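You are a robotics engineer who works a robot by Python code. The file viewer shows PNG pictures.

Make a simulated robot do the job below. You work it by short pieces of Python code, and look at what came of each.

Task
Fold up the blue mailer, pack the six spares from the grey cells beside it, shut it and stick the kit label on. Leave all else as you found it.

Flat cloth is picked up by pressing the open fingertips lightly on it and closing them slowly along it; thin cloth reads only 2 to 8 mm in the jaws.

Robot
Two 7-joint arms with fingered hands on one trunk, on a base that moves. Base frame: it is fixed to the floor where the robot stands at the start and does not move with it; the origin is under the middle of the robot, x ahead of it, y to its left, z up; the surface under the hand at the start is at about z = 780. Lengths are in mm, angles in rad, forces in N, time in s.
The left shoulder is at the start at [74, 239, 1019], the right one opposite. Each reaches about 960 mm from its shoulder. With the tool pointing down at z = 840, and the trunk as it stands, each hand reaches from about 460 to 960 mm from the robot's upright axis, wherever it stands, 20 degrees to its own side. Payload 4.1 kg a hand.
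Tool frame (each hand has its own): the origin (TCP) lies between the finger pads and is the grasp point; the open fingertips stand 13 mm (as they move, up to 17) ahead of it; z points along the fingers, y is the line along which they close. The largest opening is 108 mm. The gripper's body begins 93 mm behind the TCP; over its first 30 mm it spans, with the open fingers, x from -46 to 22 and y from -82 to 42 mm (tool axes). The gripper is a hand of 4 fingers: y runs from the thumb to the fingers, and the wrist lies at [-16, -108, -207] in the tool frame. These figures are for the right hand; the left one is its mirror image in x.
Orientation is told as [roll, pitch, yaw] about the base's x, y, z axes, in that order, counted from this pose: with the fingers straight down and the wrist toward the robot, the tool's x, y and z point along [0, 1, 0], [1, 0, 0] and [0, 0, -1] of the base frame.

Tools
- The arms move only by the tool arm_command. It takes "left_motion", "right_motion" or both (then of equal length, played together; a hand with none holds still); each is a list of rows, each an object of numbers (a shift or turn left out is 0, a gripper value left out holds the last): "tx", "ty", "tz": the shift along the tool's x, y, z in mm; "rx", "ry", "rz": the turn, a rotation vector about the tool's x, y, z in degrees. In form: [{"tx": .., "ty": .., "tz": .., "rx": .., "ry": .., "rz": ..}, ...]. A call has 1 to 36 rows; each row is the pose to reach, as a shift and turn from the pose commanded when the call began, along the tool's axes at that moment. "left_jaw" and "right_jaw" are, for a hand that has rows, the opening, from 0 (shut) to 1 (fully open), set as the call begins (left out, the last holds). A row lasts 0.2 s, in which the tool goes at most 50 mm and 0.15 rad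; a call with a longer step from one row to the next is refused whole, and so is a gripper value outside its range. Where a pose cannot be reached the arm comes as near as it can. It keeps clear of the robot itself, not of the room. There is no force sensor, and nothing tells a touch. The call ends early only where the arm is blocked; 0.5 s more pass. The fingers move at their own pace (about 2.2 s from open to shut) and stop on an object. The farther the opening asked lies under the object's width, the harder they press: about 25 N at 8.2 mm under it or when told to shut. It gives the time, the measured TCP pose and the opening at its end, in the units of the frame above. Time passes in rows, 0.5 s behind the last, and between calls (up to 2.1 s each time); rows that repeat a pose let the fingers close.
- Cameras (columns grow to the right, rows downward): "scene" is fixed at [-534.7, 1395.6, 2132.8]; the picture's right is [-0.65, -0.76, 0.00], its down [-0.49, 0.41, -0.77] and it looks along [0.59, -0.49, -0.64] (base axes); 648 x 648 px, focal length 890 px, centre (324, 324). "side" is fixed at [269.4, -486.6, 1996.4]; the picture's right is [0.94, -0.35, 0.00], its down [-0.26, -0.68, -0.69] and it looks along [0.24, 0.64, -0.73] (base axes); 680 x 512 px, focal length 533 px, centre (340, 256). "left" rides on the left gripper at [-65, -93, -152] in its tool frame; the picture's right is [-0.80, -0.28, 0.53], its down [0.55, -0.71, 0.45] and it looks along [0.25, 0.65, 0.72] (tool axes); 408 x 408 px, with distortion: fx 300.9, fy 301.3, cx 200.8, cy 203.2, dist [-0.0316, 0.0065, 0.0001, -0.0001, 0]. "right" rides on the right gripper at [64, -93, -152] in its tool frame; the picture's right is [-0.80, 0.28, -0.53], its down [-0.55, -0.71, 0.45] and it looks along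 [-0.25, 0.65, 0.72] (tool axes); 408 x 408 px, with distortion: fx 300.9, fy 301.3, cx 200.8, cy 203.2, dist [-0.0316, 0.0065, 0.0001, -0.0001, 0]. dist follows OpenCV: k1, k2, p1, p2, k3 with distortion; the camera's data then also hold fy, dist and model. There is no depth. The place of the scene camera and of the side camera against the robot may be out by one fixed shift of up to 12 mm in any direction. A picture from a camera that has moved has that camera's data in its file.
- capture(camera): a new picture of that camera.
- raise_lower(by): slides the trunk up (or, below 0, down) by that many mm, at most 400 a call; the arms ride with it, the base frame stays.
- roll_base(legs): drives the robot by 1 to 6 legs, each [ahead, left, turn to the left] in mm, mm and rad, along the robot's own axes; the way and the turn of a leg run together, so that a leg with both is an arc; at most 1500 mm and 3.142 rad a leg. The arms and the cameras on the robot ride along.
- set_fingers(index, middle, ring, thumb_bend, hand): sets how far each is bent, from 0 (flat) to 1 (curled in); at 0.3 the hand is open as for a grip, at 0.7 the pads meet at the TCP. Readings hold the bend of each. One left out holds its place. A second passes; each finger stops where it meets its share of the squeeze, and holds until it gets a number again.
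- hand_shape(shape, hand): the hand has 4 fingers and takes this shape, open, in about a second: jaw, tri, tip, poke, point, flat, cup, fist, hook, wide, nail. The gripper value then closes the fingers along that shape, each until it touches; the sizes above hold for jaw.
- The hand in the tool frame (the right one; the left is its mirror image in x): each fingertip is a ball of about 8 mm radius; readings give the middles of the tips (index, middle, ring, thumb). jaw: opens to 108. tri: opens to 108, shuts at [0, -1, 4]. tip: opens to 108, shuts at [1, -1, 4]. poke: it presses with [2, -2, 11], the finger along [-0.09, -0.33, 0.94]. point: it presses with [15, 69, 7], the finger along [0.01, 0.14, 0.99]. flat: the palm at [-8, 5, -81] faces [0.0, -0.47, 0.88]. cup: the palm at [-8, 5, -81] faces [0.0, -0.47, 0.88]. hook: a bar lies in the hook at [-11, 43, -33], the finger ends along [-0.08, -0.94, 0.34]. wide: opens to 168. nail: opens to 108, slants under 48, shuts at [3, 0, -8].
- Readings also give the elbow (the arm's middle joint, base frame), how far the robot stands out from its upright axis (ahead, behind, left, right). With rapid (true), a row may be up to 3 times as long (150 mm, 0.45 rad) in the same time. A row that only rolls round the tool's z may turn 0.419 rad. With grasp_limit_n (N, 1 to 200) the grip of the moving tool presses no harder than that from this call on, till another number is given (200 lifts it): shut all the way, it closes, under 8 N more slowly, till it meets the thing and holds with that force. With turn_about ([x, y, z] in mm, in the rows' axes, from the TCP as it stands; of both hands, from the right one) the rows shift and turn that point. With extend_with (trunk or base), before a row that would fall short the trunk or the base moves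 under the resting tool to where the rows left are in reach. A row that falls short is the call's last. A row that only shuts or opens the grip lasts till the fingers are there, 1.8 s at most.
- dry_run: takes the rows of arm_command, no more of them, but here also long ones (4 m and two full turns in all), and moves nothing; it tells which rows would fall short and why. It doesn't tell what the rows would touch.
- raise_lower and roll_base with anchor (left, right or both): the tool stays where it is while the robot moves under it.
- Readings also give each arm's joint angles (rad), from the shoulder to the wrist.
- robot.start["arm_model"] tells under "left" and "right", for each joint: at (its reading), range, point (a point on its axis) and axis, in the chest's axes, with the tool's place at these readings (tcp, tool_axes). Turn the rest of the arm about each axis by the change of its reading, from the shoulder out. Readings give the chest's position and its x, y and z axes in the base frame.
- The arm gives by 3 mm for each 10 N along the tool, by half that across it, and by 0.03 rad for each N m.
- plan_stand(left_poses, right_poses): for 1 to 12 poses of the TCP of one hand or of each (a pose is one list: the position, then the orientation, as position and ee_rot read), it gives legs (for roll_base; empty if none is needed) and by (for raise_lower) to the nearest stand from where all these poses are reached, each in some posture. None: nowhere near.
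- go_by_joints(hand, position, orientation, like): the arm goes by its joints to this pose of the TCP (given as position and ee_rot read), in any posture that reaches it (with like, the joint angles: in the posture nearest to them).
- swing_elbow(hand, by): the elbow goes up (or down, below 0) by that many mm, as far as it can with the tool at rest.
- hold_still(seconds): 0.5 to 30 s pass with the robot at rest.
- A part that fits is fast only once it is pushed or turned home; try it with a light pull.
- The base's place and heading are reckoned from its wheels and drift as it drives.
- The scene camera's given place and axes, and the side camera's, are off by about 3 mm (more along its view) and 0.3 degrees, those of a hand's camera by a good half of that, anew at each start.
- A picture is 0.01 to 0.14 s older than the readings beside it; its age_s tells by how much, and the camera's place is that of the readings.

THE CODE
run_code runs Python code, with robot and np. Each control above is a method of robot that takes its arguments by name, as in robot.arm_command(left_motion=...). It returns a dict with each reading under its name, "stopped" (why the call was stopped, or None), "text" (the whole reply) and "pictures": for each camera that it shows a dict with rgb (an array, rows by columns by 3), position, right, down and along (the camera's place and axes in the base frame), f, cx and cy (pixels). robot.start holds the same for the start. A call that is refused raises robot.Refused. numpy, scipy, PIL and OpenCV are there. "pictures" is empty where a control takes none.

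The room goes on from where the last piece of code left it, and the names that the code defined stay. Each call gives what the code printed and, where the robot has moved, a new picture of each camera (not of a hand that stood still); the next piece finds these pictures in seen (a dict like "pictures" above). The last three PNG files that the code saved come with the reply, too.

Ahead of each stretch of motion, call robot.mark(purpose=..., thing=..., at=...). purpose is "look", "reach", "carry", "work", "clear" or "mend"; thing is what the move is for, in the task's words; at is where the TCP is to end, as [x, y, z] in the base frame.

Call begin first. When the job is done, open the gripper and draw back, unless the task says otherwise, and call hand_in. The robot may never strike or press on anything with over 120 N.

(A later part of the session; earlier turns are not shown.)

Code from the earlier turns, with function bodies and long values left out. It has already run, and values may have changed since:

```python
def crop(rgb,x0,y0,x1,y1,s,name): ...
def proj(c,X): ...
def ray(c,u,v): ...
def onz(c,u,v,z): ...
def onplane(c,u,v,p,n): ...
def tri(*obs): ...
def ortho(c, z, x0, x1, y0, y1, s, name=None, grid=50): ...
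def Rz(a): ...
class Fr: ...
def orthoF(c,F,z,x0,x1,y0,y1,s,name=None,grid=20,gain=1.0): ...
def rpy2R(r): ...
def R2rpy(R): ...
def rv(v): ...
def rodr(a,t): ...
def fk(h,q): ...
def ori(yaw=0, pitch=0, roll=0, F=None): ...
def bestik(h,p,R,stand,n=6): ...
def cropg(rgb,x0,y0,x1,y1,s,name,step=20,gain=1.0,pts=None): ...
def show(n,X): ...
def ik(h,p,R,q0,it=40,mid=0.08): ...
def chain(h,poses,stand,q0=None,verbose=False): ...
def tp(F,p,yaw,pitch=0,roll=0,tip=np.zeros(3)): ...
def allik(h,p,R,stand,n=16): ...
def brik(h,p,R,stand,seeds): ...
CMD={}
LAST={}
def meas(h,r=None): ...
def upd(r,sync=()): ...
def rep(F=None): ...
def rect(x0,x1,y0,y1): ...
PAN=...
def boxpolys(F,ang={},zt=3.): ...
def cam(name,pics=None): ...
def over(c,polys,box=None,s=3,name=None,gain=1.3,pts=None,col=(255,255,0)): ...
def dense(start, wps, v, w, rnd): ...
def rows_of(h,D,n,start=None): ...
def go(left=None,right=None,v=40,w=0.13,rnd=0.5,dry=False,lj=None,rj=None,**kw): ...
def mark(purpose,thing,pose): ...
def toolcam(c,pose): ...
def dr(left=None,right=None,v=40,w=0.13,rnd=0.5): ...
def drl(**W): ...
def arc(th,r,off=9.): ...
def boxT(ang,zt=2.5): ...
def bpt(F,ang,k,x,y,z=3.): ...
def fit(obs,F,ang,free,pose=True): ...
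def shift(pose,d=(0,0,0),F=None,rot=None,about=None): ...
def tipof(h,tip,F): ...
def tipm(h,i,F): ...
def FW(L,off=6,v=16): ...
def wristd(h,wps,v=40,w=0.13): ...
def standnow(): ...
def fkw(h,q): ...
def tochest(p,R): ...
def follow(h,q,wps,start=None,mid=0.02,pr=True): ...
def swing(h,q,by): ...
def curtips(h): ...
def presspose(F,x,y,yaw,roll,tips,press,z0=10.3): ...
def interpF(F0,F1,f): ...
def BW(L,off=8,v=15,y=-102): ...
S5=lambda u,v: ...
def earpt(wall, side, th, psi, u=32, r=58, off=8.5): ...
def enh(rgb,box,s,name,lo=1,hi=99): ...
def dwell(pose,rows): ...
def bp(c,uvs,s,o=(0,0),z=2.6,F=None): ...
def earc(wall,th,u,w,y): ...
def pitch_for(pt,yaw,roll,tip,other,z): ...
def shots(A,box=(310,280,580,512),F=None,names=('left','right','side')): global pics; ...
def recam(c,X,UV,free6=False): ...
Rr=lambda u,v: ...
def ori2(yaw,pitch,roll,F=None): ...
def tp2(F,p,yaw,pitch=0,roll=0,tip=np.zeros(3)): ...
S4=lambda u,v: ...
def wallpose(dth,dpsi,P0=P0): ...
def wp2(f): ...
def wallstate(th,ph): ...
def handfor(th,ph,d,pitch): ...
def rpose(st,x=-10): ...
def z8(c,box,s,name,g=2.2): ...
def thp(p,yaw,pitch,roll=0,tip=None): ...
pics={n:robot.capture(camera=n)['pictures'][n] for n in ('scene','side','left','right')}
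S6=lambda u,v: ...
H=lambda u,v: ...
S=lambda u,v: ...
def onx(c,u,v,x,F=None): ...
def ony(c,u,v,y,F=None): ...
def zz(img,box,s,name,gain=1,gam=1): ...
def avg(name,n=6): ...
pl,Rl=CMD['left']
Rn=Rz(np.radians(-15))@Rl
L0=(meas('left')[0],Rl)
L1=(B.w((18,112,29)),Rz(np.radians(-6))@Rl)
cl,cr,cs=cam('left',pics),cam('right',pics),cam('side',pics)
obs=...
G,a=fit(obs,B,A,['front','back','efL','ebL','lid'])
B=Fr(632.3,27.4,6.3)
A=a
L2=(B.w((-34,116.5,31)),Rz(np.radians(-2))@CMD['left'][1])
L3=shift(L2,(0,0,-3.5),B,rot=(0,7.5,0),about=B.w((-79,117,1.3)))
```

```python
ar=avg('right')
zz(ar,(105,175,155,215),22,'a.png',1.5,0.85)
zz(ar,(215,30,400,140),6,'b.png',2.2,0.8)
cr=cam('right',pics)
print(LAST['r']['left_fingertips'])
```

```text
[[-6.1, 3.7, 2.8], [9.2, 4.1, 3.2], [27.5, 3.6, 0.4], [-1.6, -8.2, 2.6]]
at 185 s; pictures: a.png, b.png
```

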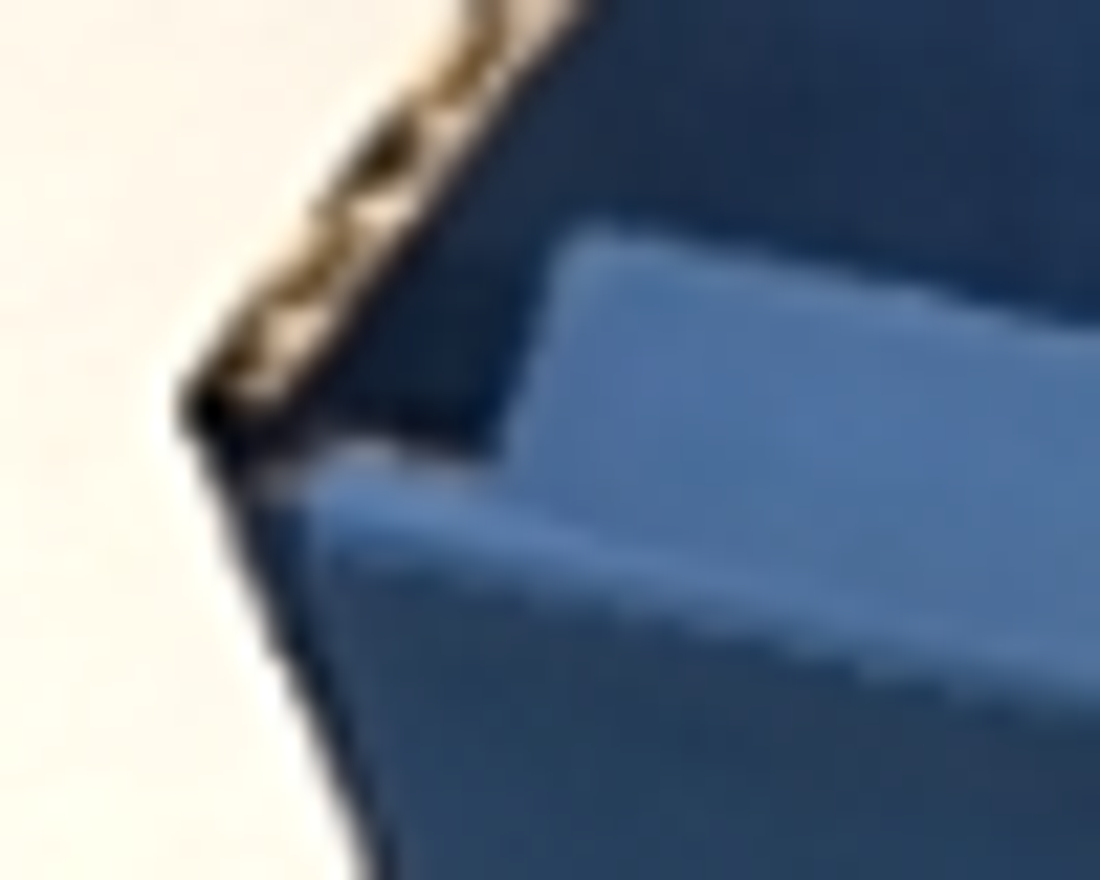

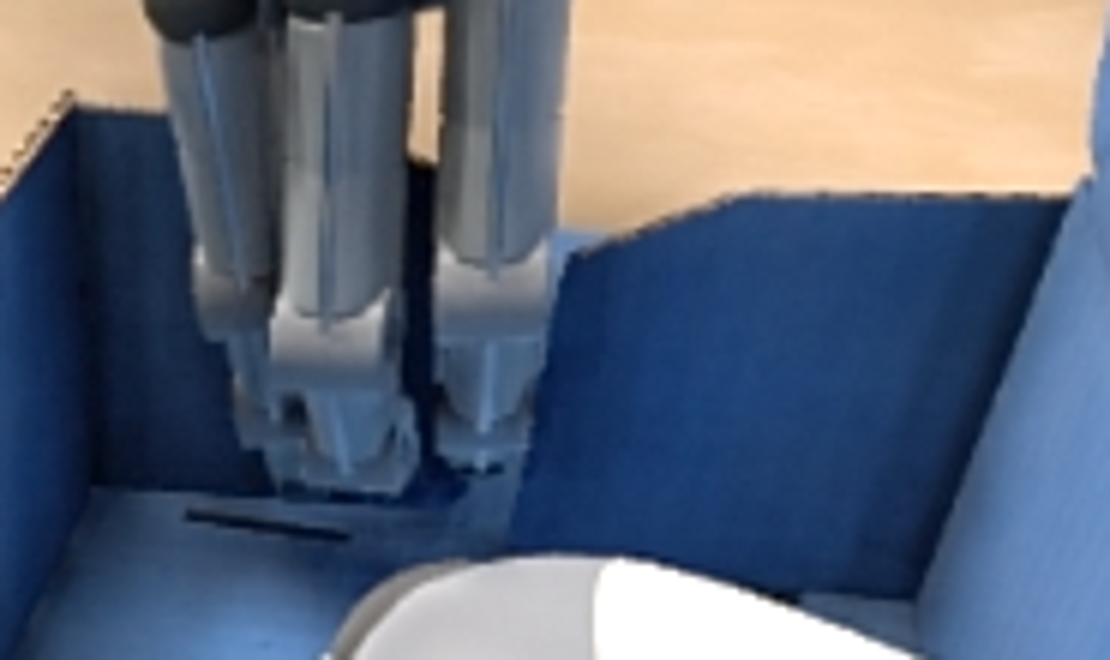

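```python
L4=shift(CMD['left'],(0,0,-4.5),B,rot=(0,1.5,0),about=B.w((-79,117,1.3)))
R4=shift(CMD['right'],(-0.5,0.5,-4.0),B,rot=(0,3.0,0),about=B.w((-35,-115,12)))
mark('work','right side wall of the blue mailer',R4)
r=go(left=[(L4[0],L4[1],2),dwell(L4,4)],right=[dwell(CMD['right'],4),(R4[0],R4[1],1.5)],rnd=0,w=0.02)
rep(B)
shots(A)
ar=avg('right')
zz(ar,(100,175,150,215),22,'a.png',1.5,0.85)
zz(ar,(215,30,400,140),6,'c.png',2.2,0.8)
```

```text
t 187.3 stopped None base [115.5, -34.8, 0.173] chest z 1314.8
left tcp [-30.6 115.5  18.9] err [-0.6 -1.   3.3] [ 0.  -0.3 -0.2] gap 0.1 bend [0.71, 0.71, 0.71, 0.69] 
   tips [[-41.3, 111.3, 14.5], [-21.6, 111.0, 16.4], [-3.0, 111.2, 21.6], [-31.9, 123.6, 16.0]] 
   q [0.508, 0.738, -1.04, 1.925, 1.051, -0.881, -0.648]
right tcp [ -44.1 -115.4   28.9] err [-1.1  1.3  4.8] [-0.3 -2.7  0.6] gap 8.6 bend [0.7, 0.69, 0.66, 0.67] 
   tips [[-53.3, -105.4, 30.4], [-38.4, -105.1, 21.1], [-21.5, -99.4, 13.3], [-45.6, -126.4, 27.6]] 
   q [0.604, 0.604, -0.808, 1.433, 1.749, -1.452, -0.717]
at 187 s; pictures: scene, left, side, b.png, a.png, c.png
```

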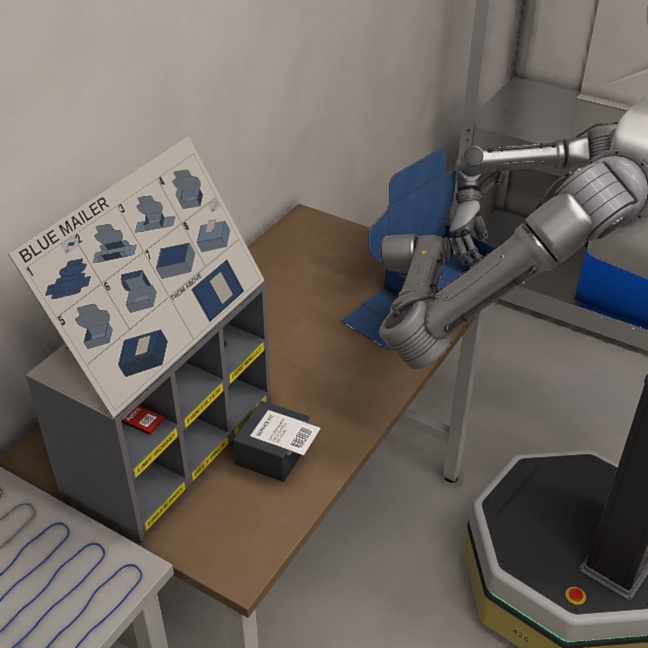

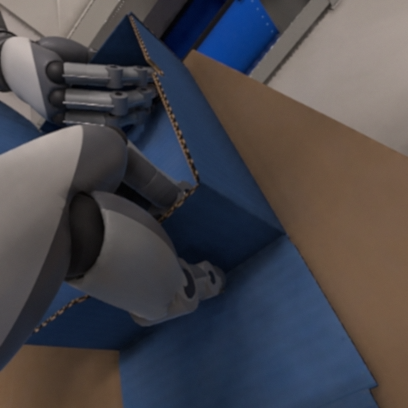

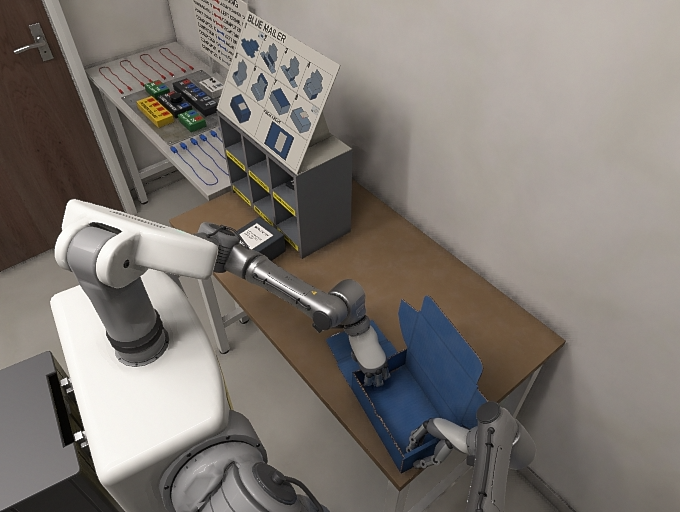

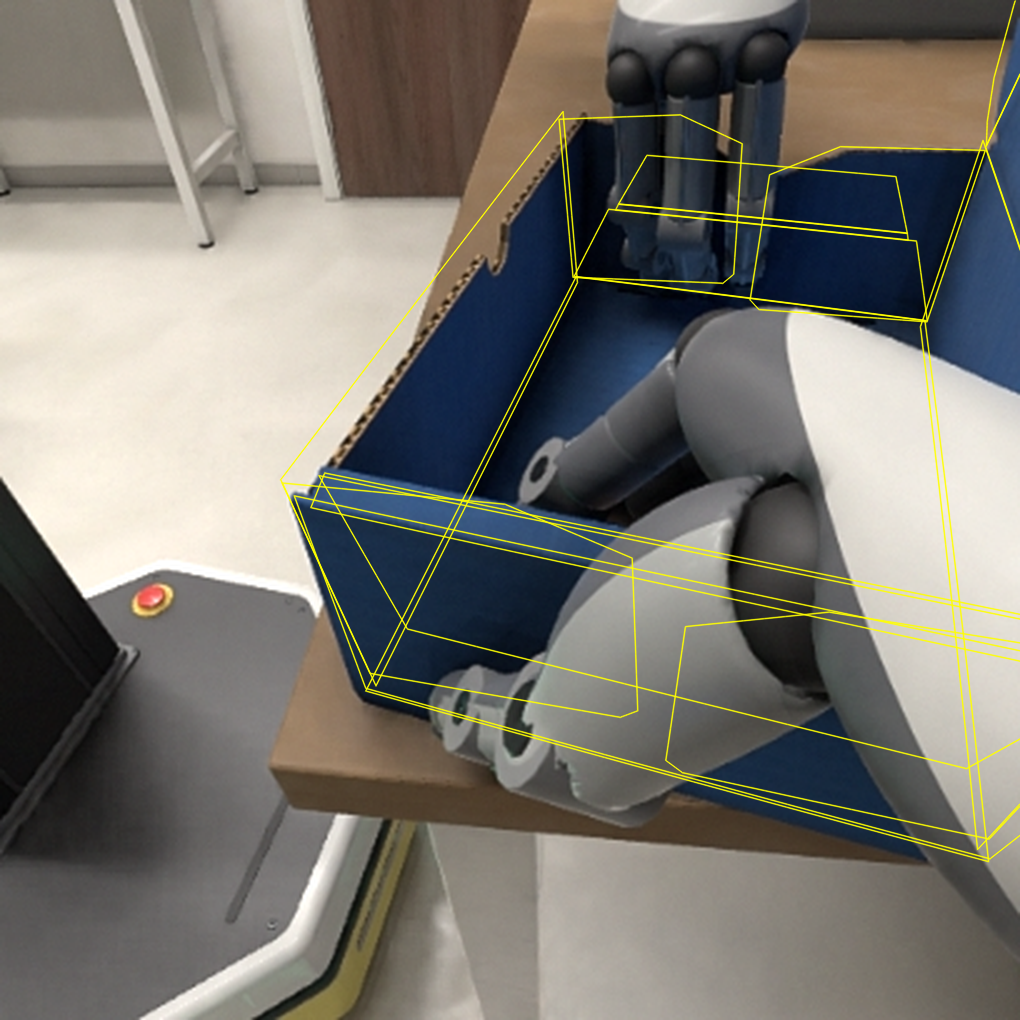

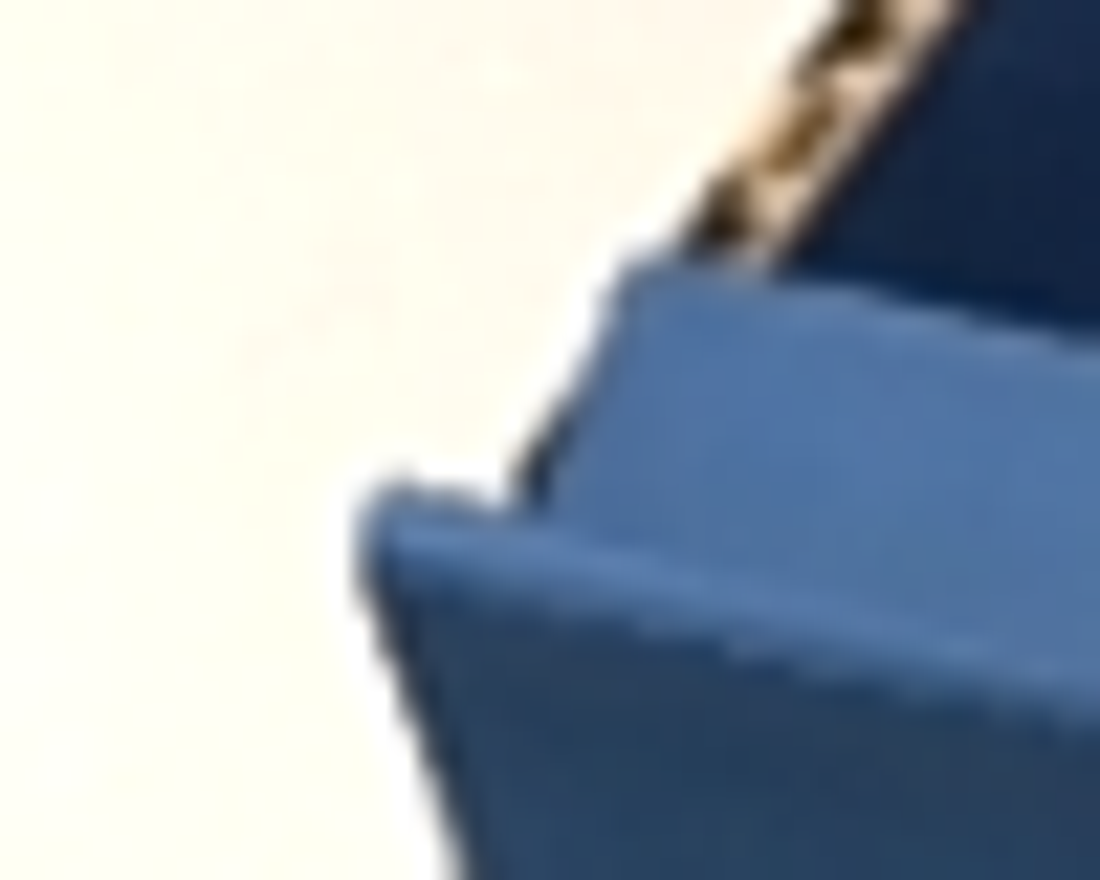

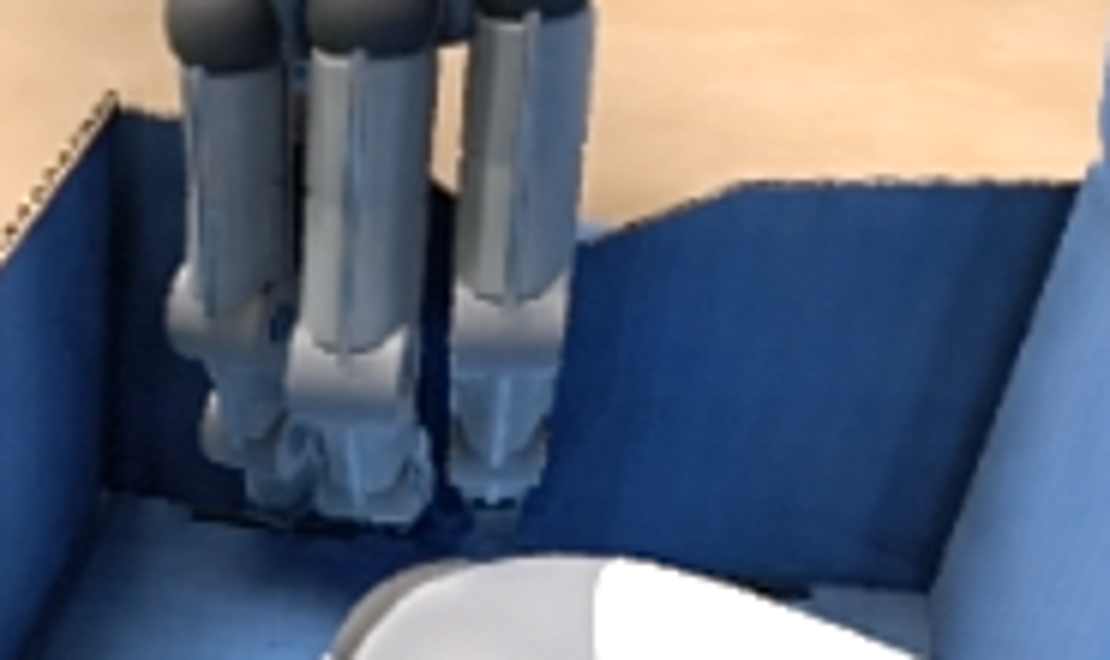

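```python
al=avg('left',8)
zz(al,(90,0,200,160),6.5,'a.png',2.2,0.8)
zz(al,(0,270,150,400),7,'b.png',1.8,0.8)
cr=cam('right',pics)
for x in (-76,-77): print([onx(cr,100+u/22,175+v/22,x).round(1).tolist() for (u,v) in [(545,520),(630,262)]])
print([ony(cr,100+u/22,175+v/22,-121).round(1).tolist() for (u,v) in [(365,545),(465,870)]])
asd=avg('side',8)
zz(asd,(385,400,475,480),11,'c.png',1.6,0.85)
```

```text
[[-76.0, -120.3, 80.2], [-76.0, -114.6, 83.4]]
[[-77.0, -119.1, 78.8], [-77.0, -113.4, 82.0]]
[[-80.7, -121.0, 78.9], [-81.0, -121.0, 67.5]]
at 187 s; pictures: a.png, b.png, c.png
```

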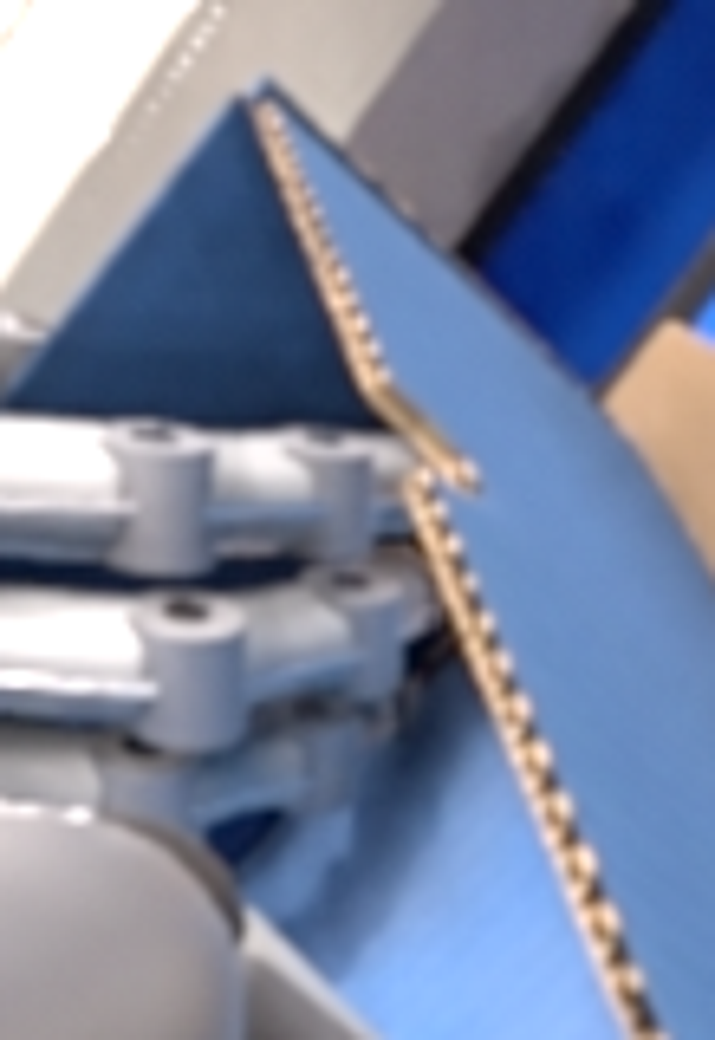

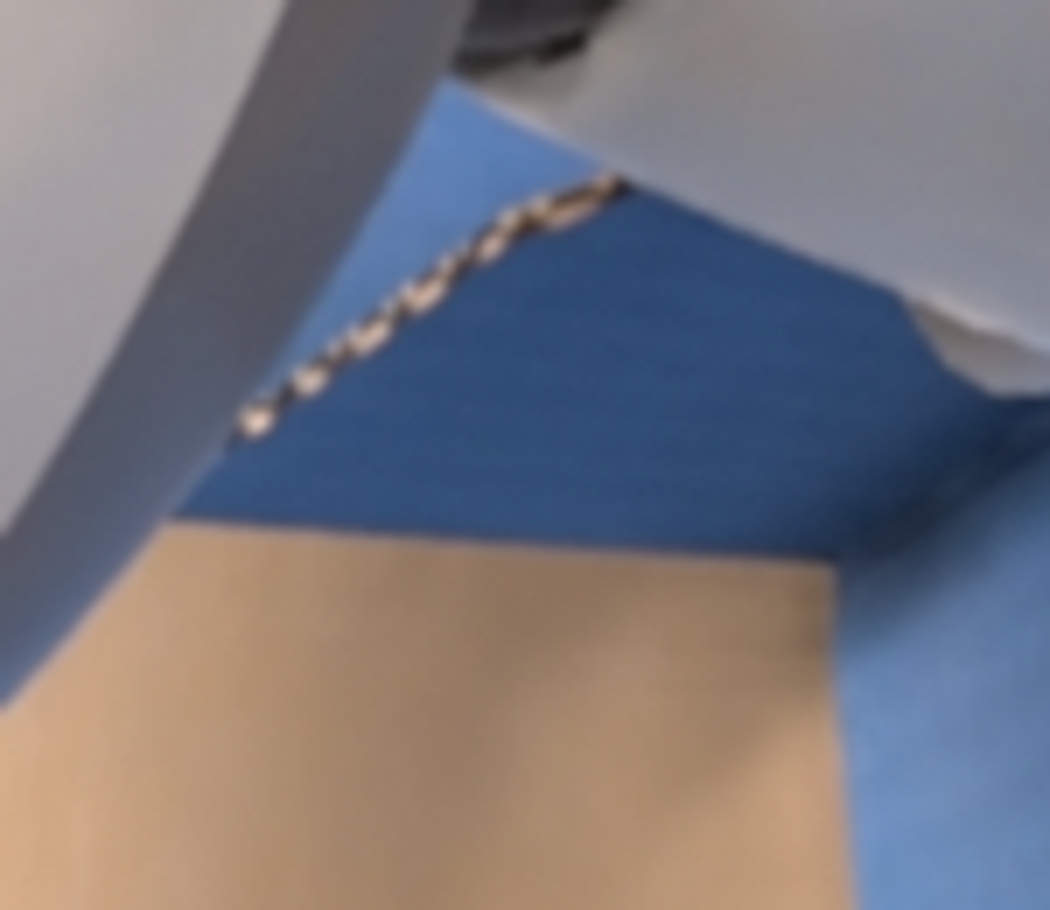

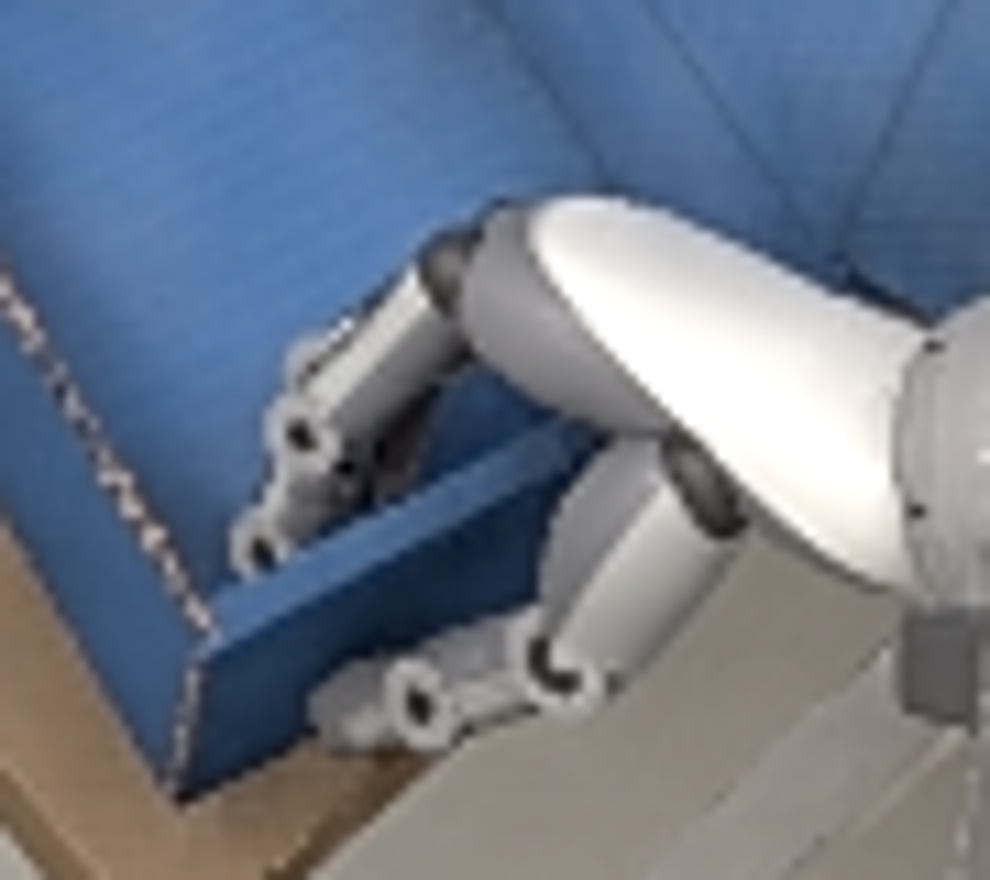

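```python
def palmz():
    p,R=meas('right'); return B.l(p+R@np.array([-40,0,-83.])).round(1)
print('palm before',palmz())
R5=shift(CMD['right'],(0,0,-2.5),B,rot=(0,1.5,0),about=B.w((-30,-115,12)))
mark('work','right side wall of the blue mailer',R5)
r=go(right=[(R5[0],R5[1],0.8),dwell(R5,2)],rnd=0,w=0.01,rj=0,grasp_limit_n=7)
rep(B);print('palm after',palmz())
shots(A)
ar=avg('right');al=avg('left',8)
zz(ar,(100,175,150,215),22,'a.png',1.5,0.85)
zz(al,(90,0,200,160),6.5,'c.png',2.2,0.8)
```

```text
palm before [  37.4 -114.1   71.7]
t 188.8 stopped None base [115.6, -34.8, 0.173] chest z 1314.2
left tcp [-31.3 117.2  19.9] err [-1.3  0.7  4.3] [ 0.  -0.2 -0.3] gap 0.1 bend [0.71, 0.71, 0.71, 0.69] 
   tips [[-36.8, 112.9, 14.6], [-22.4, 112.7, 17.4], [-4.5, 112.1, 23.3], [-32.6, 125.4, 17.0]] 
   q [0.51, 0.74, -1.04, 1.923, 1.056, -0.883, -0.651]
right tcp [ -42.4 -116.1   28.3] err [0.3 0.5 6.3] [-0.3 -3.7  0.8] gap 7.3 bend [0.69, 0.69, 0.64, 0.67] 
   tips [[-51.6, -106.2, 29.8], [-37.9, -105.9, 18.9], [-20.0, -99.4, 11.6], [-43.7, -128.4, 26.2]] 
   q [0.611, 0.597, -0.81, 1.414, 1.754, -1.461, -0.726]
palm after [  39.5 -114.6   70.5]
at 189 s; pictures: scene, side, b.png, a.png, c.png
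```

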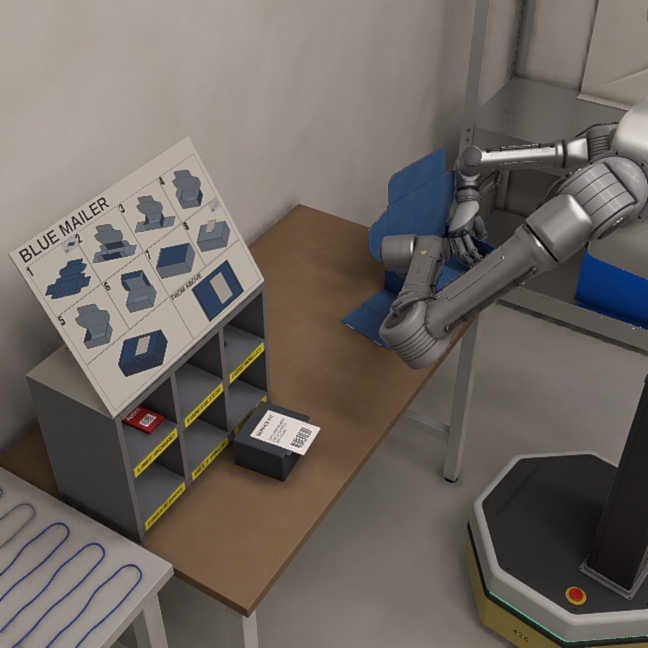

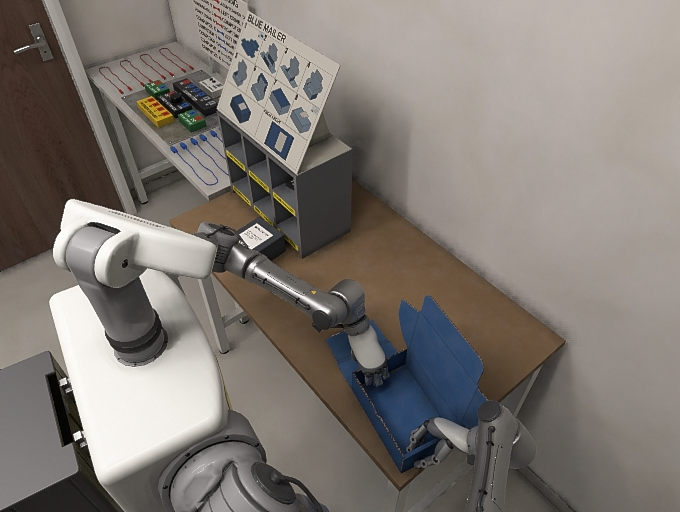

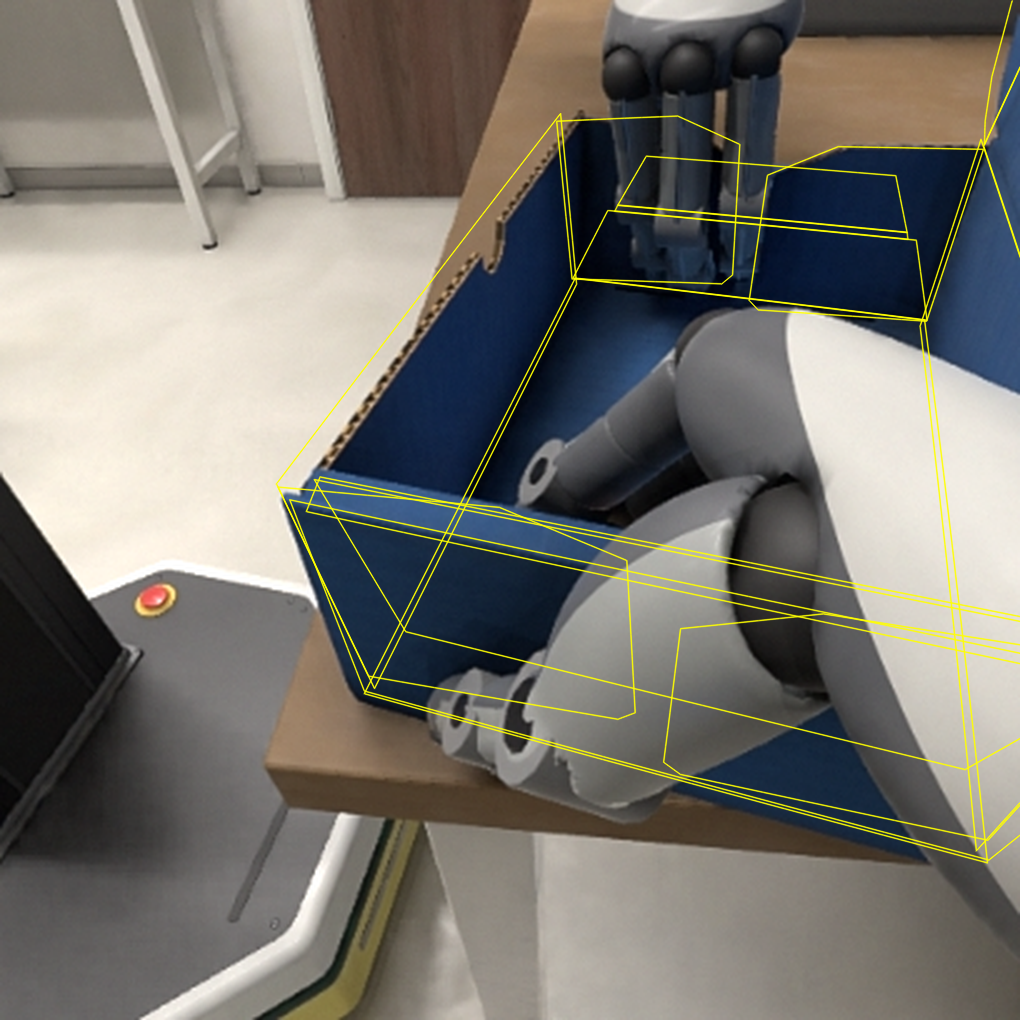

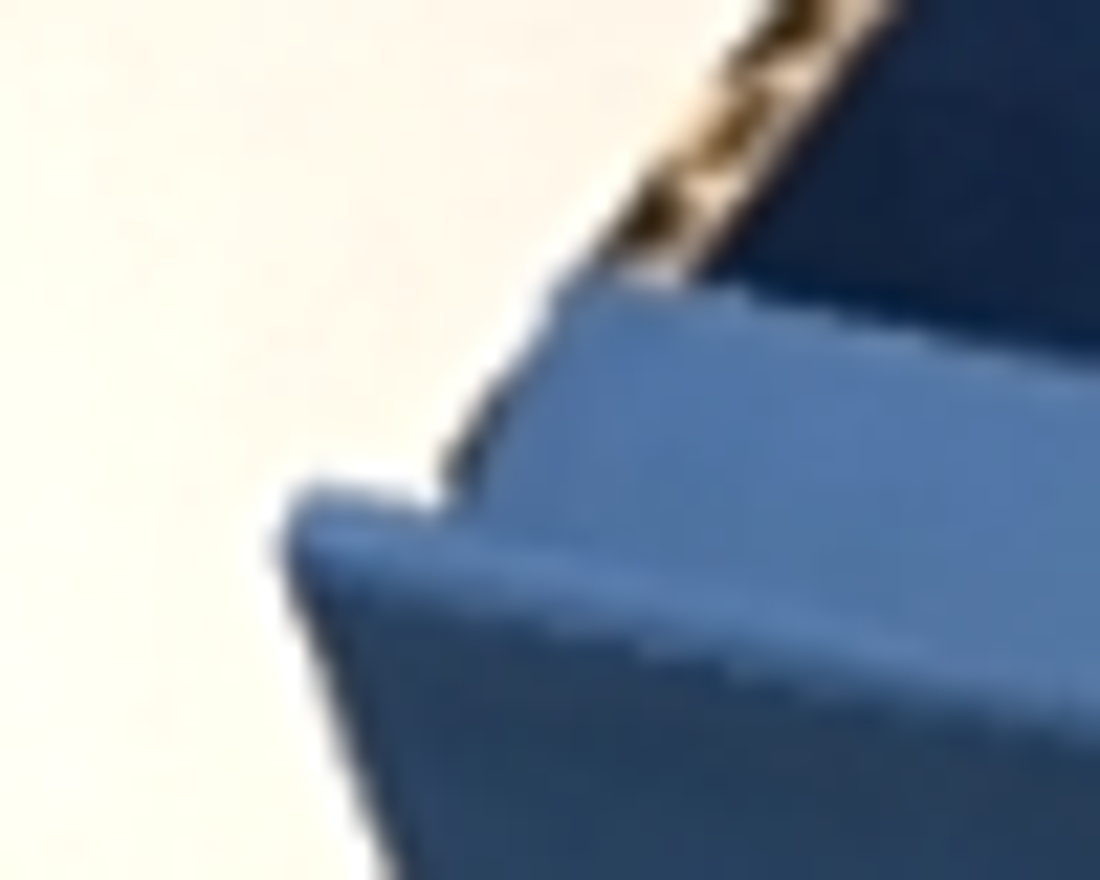

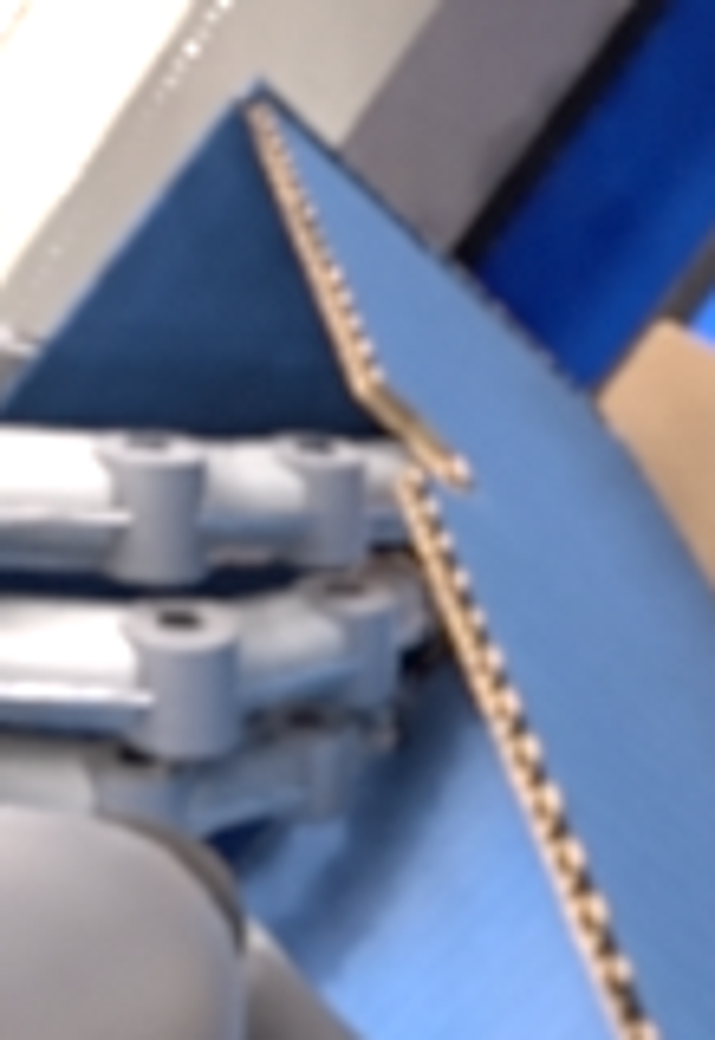

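```python
R6=shift(CMD['right'],(0,0,-1.2),B,rot=(0,2.5,0),about=B.w((-30,-115,12)))
mark('work','right side wall of the blue mailer',R6)
r=go(right=[(R6[0],R6[1],0.8),dwell(R6,1)],rnd=0,w=0.012)
rep(B);print('palm after',palmz())
shots(A)
ar=avg('right');al=avg('left',8)
zz(ar,(100,175,150,215),22,'a.png',1.5,0.85)
zz(al,(90,0,200,160),6.5,'c.png',2.2,0.8)
```

```text
t 190.3 stopped None base [115.5, -34.8, 0.173] chest z 1314.6
left tcp [-31.3 117.2  20. ] err [-1.3  0.7  4.4] [ 0.  -0.2 -0.2] gap 0.1 bend [0.71, 0.71, 0.71, 0.69] 
   tips [[-39.7, 113.0, 14.8], [-22.4, 112.8, 17.5], [-4.4, 112.3, 24.3], [-31.5, 125.7, 17.9]] 
   q [0.51, 0.738, -1.04, 1.922, 1.058, -0.881, -0.651]
right tcp [ -41.6 -114.2   29.5] err [0.7 2.4 8.2] [ 0.  -4.9  1.4] gap 6.1 bend [0.69, 0.69, 0.65, 0.68] 
   tips [[-51.5, -105.9, 30.8], [-37.4, -103.9, 20.0], [-20.0, -98.2, 12.5], [-42.6, -127.0, 27.3]] 
   q [0.623, 0.583, -0.81, 1.377, 1.772, -1.484, -0.74]
palm after [  41.2 -112.1   69.9]
at 190 s; pictures: scene, side, b.png, a.png, c.png
```

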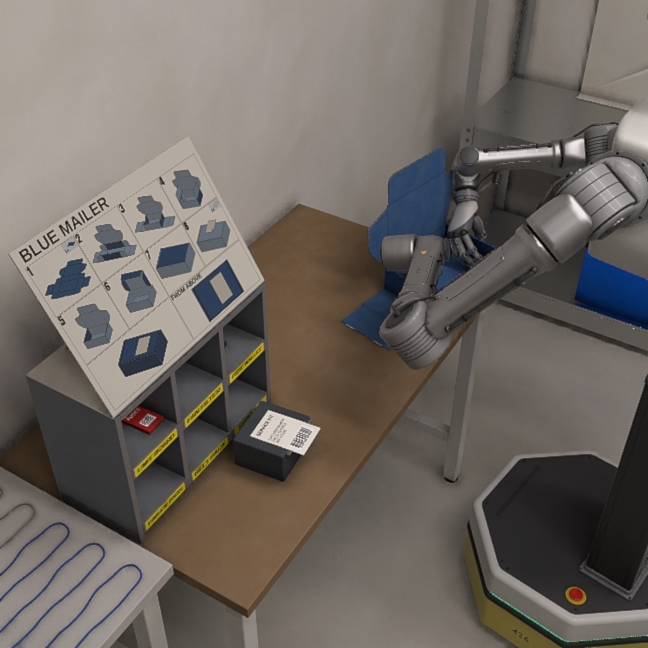

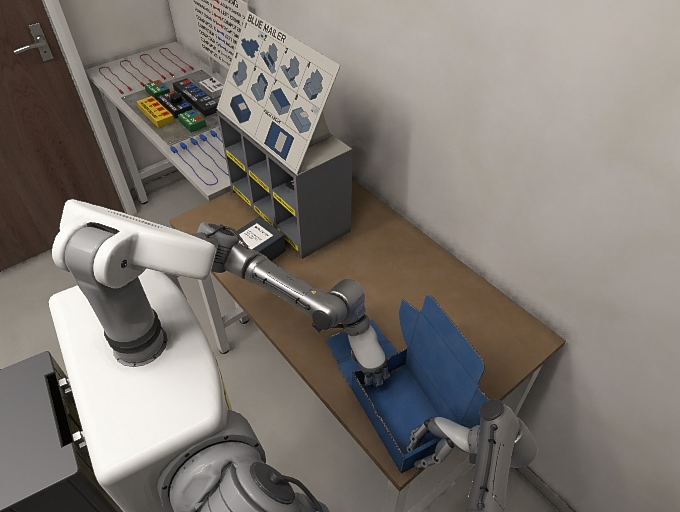

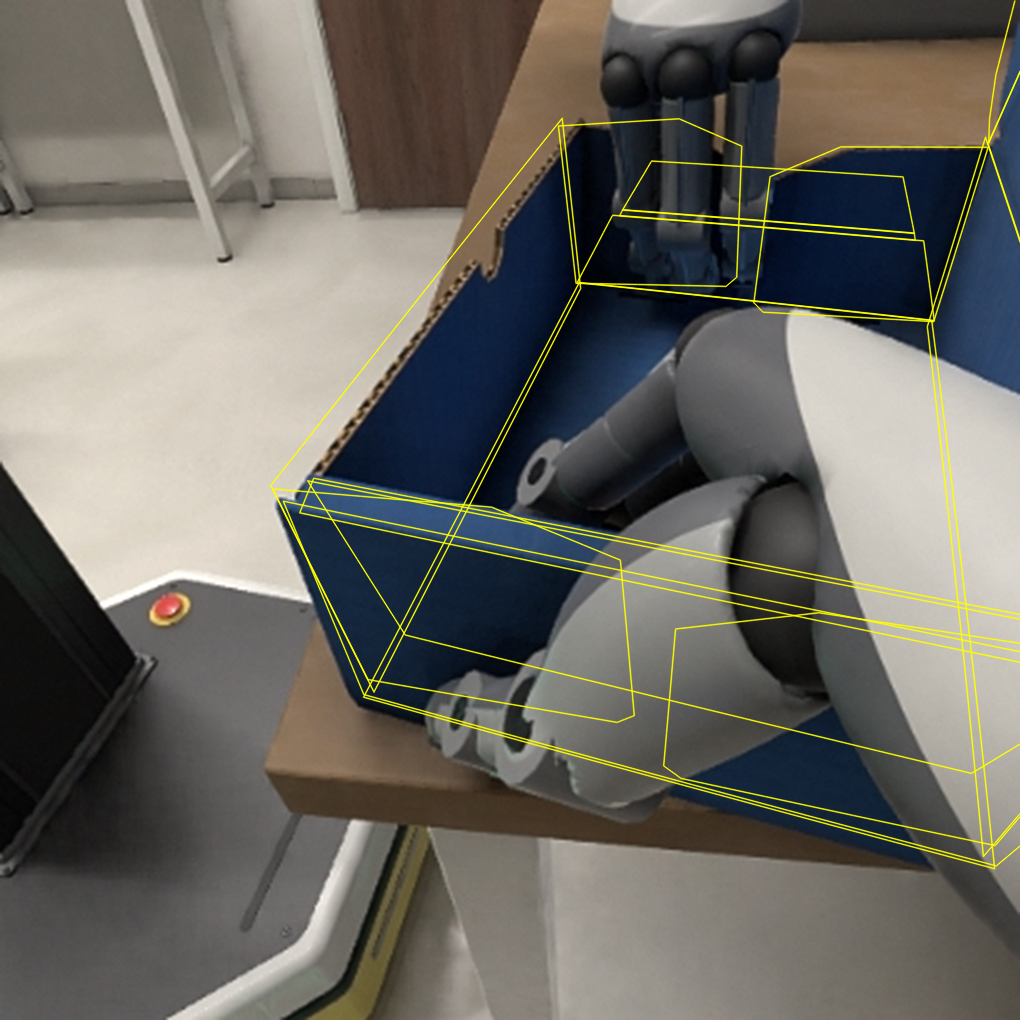

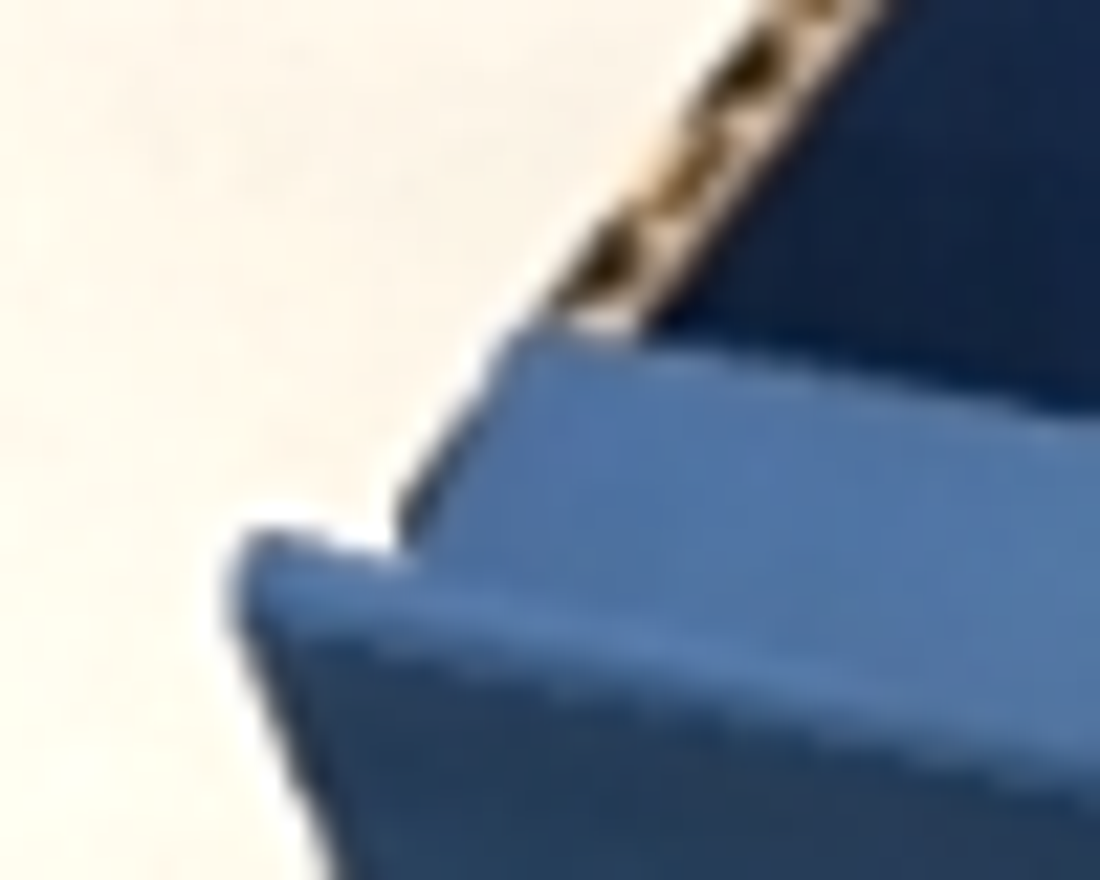

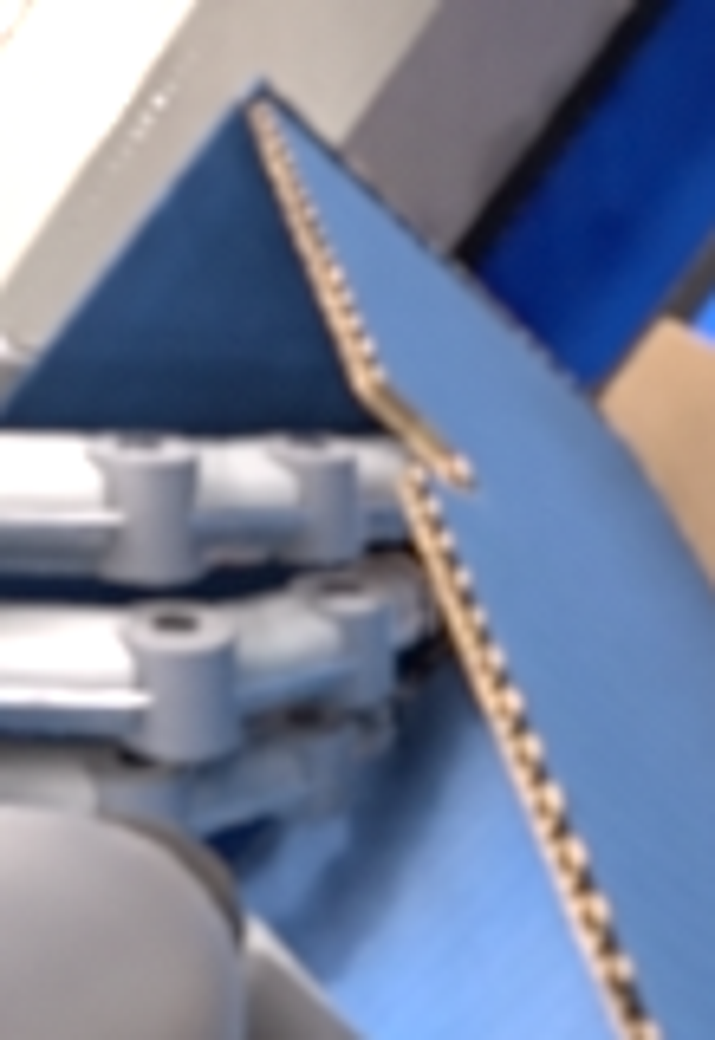

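```python
al0=al
pm,Rm=meas('right')
R7=shift((pm,Rm),(0,-1,3.5),B,rot=(0,-4,0),about=B.w((-40,-115,29)))
mark('work','right side wall of the blue mailer',R7)
r=go(right=[dwell(CMD['right'],2),(R7[0],R7[1],4)],rnd=0,w=0.05,rj=0.22)
rep(B);print('palm after',palmz())
shots(A)
ar=avg('right');al=avg('left',8)
zz(ar,(100,160,160,220),18,'a.png',1.5,0.85)
zz(al,(90,0,200,160),6.5,'c.png',2.2,0.8)
z8(cam('scene',pics),(440,220,510,290),14,'b.png',1.8)
```

```text
t 192.8 stopped None base [115.6, -34.9, 0.173] chest z 1314.7
left tcp [-30.3 117.   20.3] err [-0.3  0.5  4.7] [ 0.   0.  -0.2] gap 0.1 bend [0.7, 0.71, 0.71, 0.69] 
   tips [[-37.8, 112.6, 15.7], [-21.4, 112.5, 17.7], [-3.2, 114.0, 25.2], [-31.5, 125.0, 18.0]] 
   q [0.506, 0.742, -1.038, 1.932, 1.051, -0.883, -0.644]
right tcp [ -42.8 -116.    32.5] err [-1.2 -0.8 -0.4] [-0.  -0.2 -0. ] gap 26.1 bend [0.62, 0.61, 0.61, 0.6] 
   tips [[-52.8, -97.7, 34.6], [-37.6, -94.9, 23.7], [-20.4, -94.9, 16.8], [-43.1, -136.6, 29.0]] 
   q [0.593, 0.623, -0.803, 1.494, 1.723, -1.435, -0.712]
palm after [  36.8 -113.9   78.8]
at 193 s; pictures: scene, right, side, a.png, c.png, b.png
```

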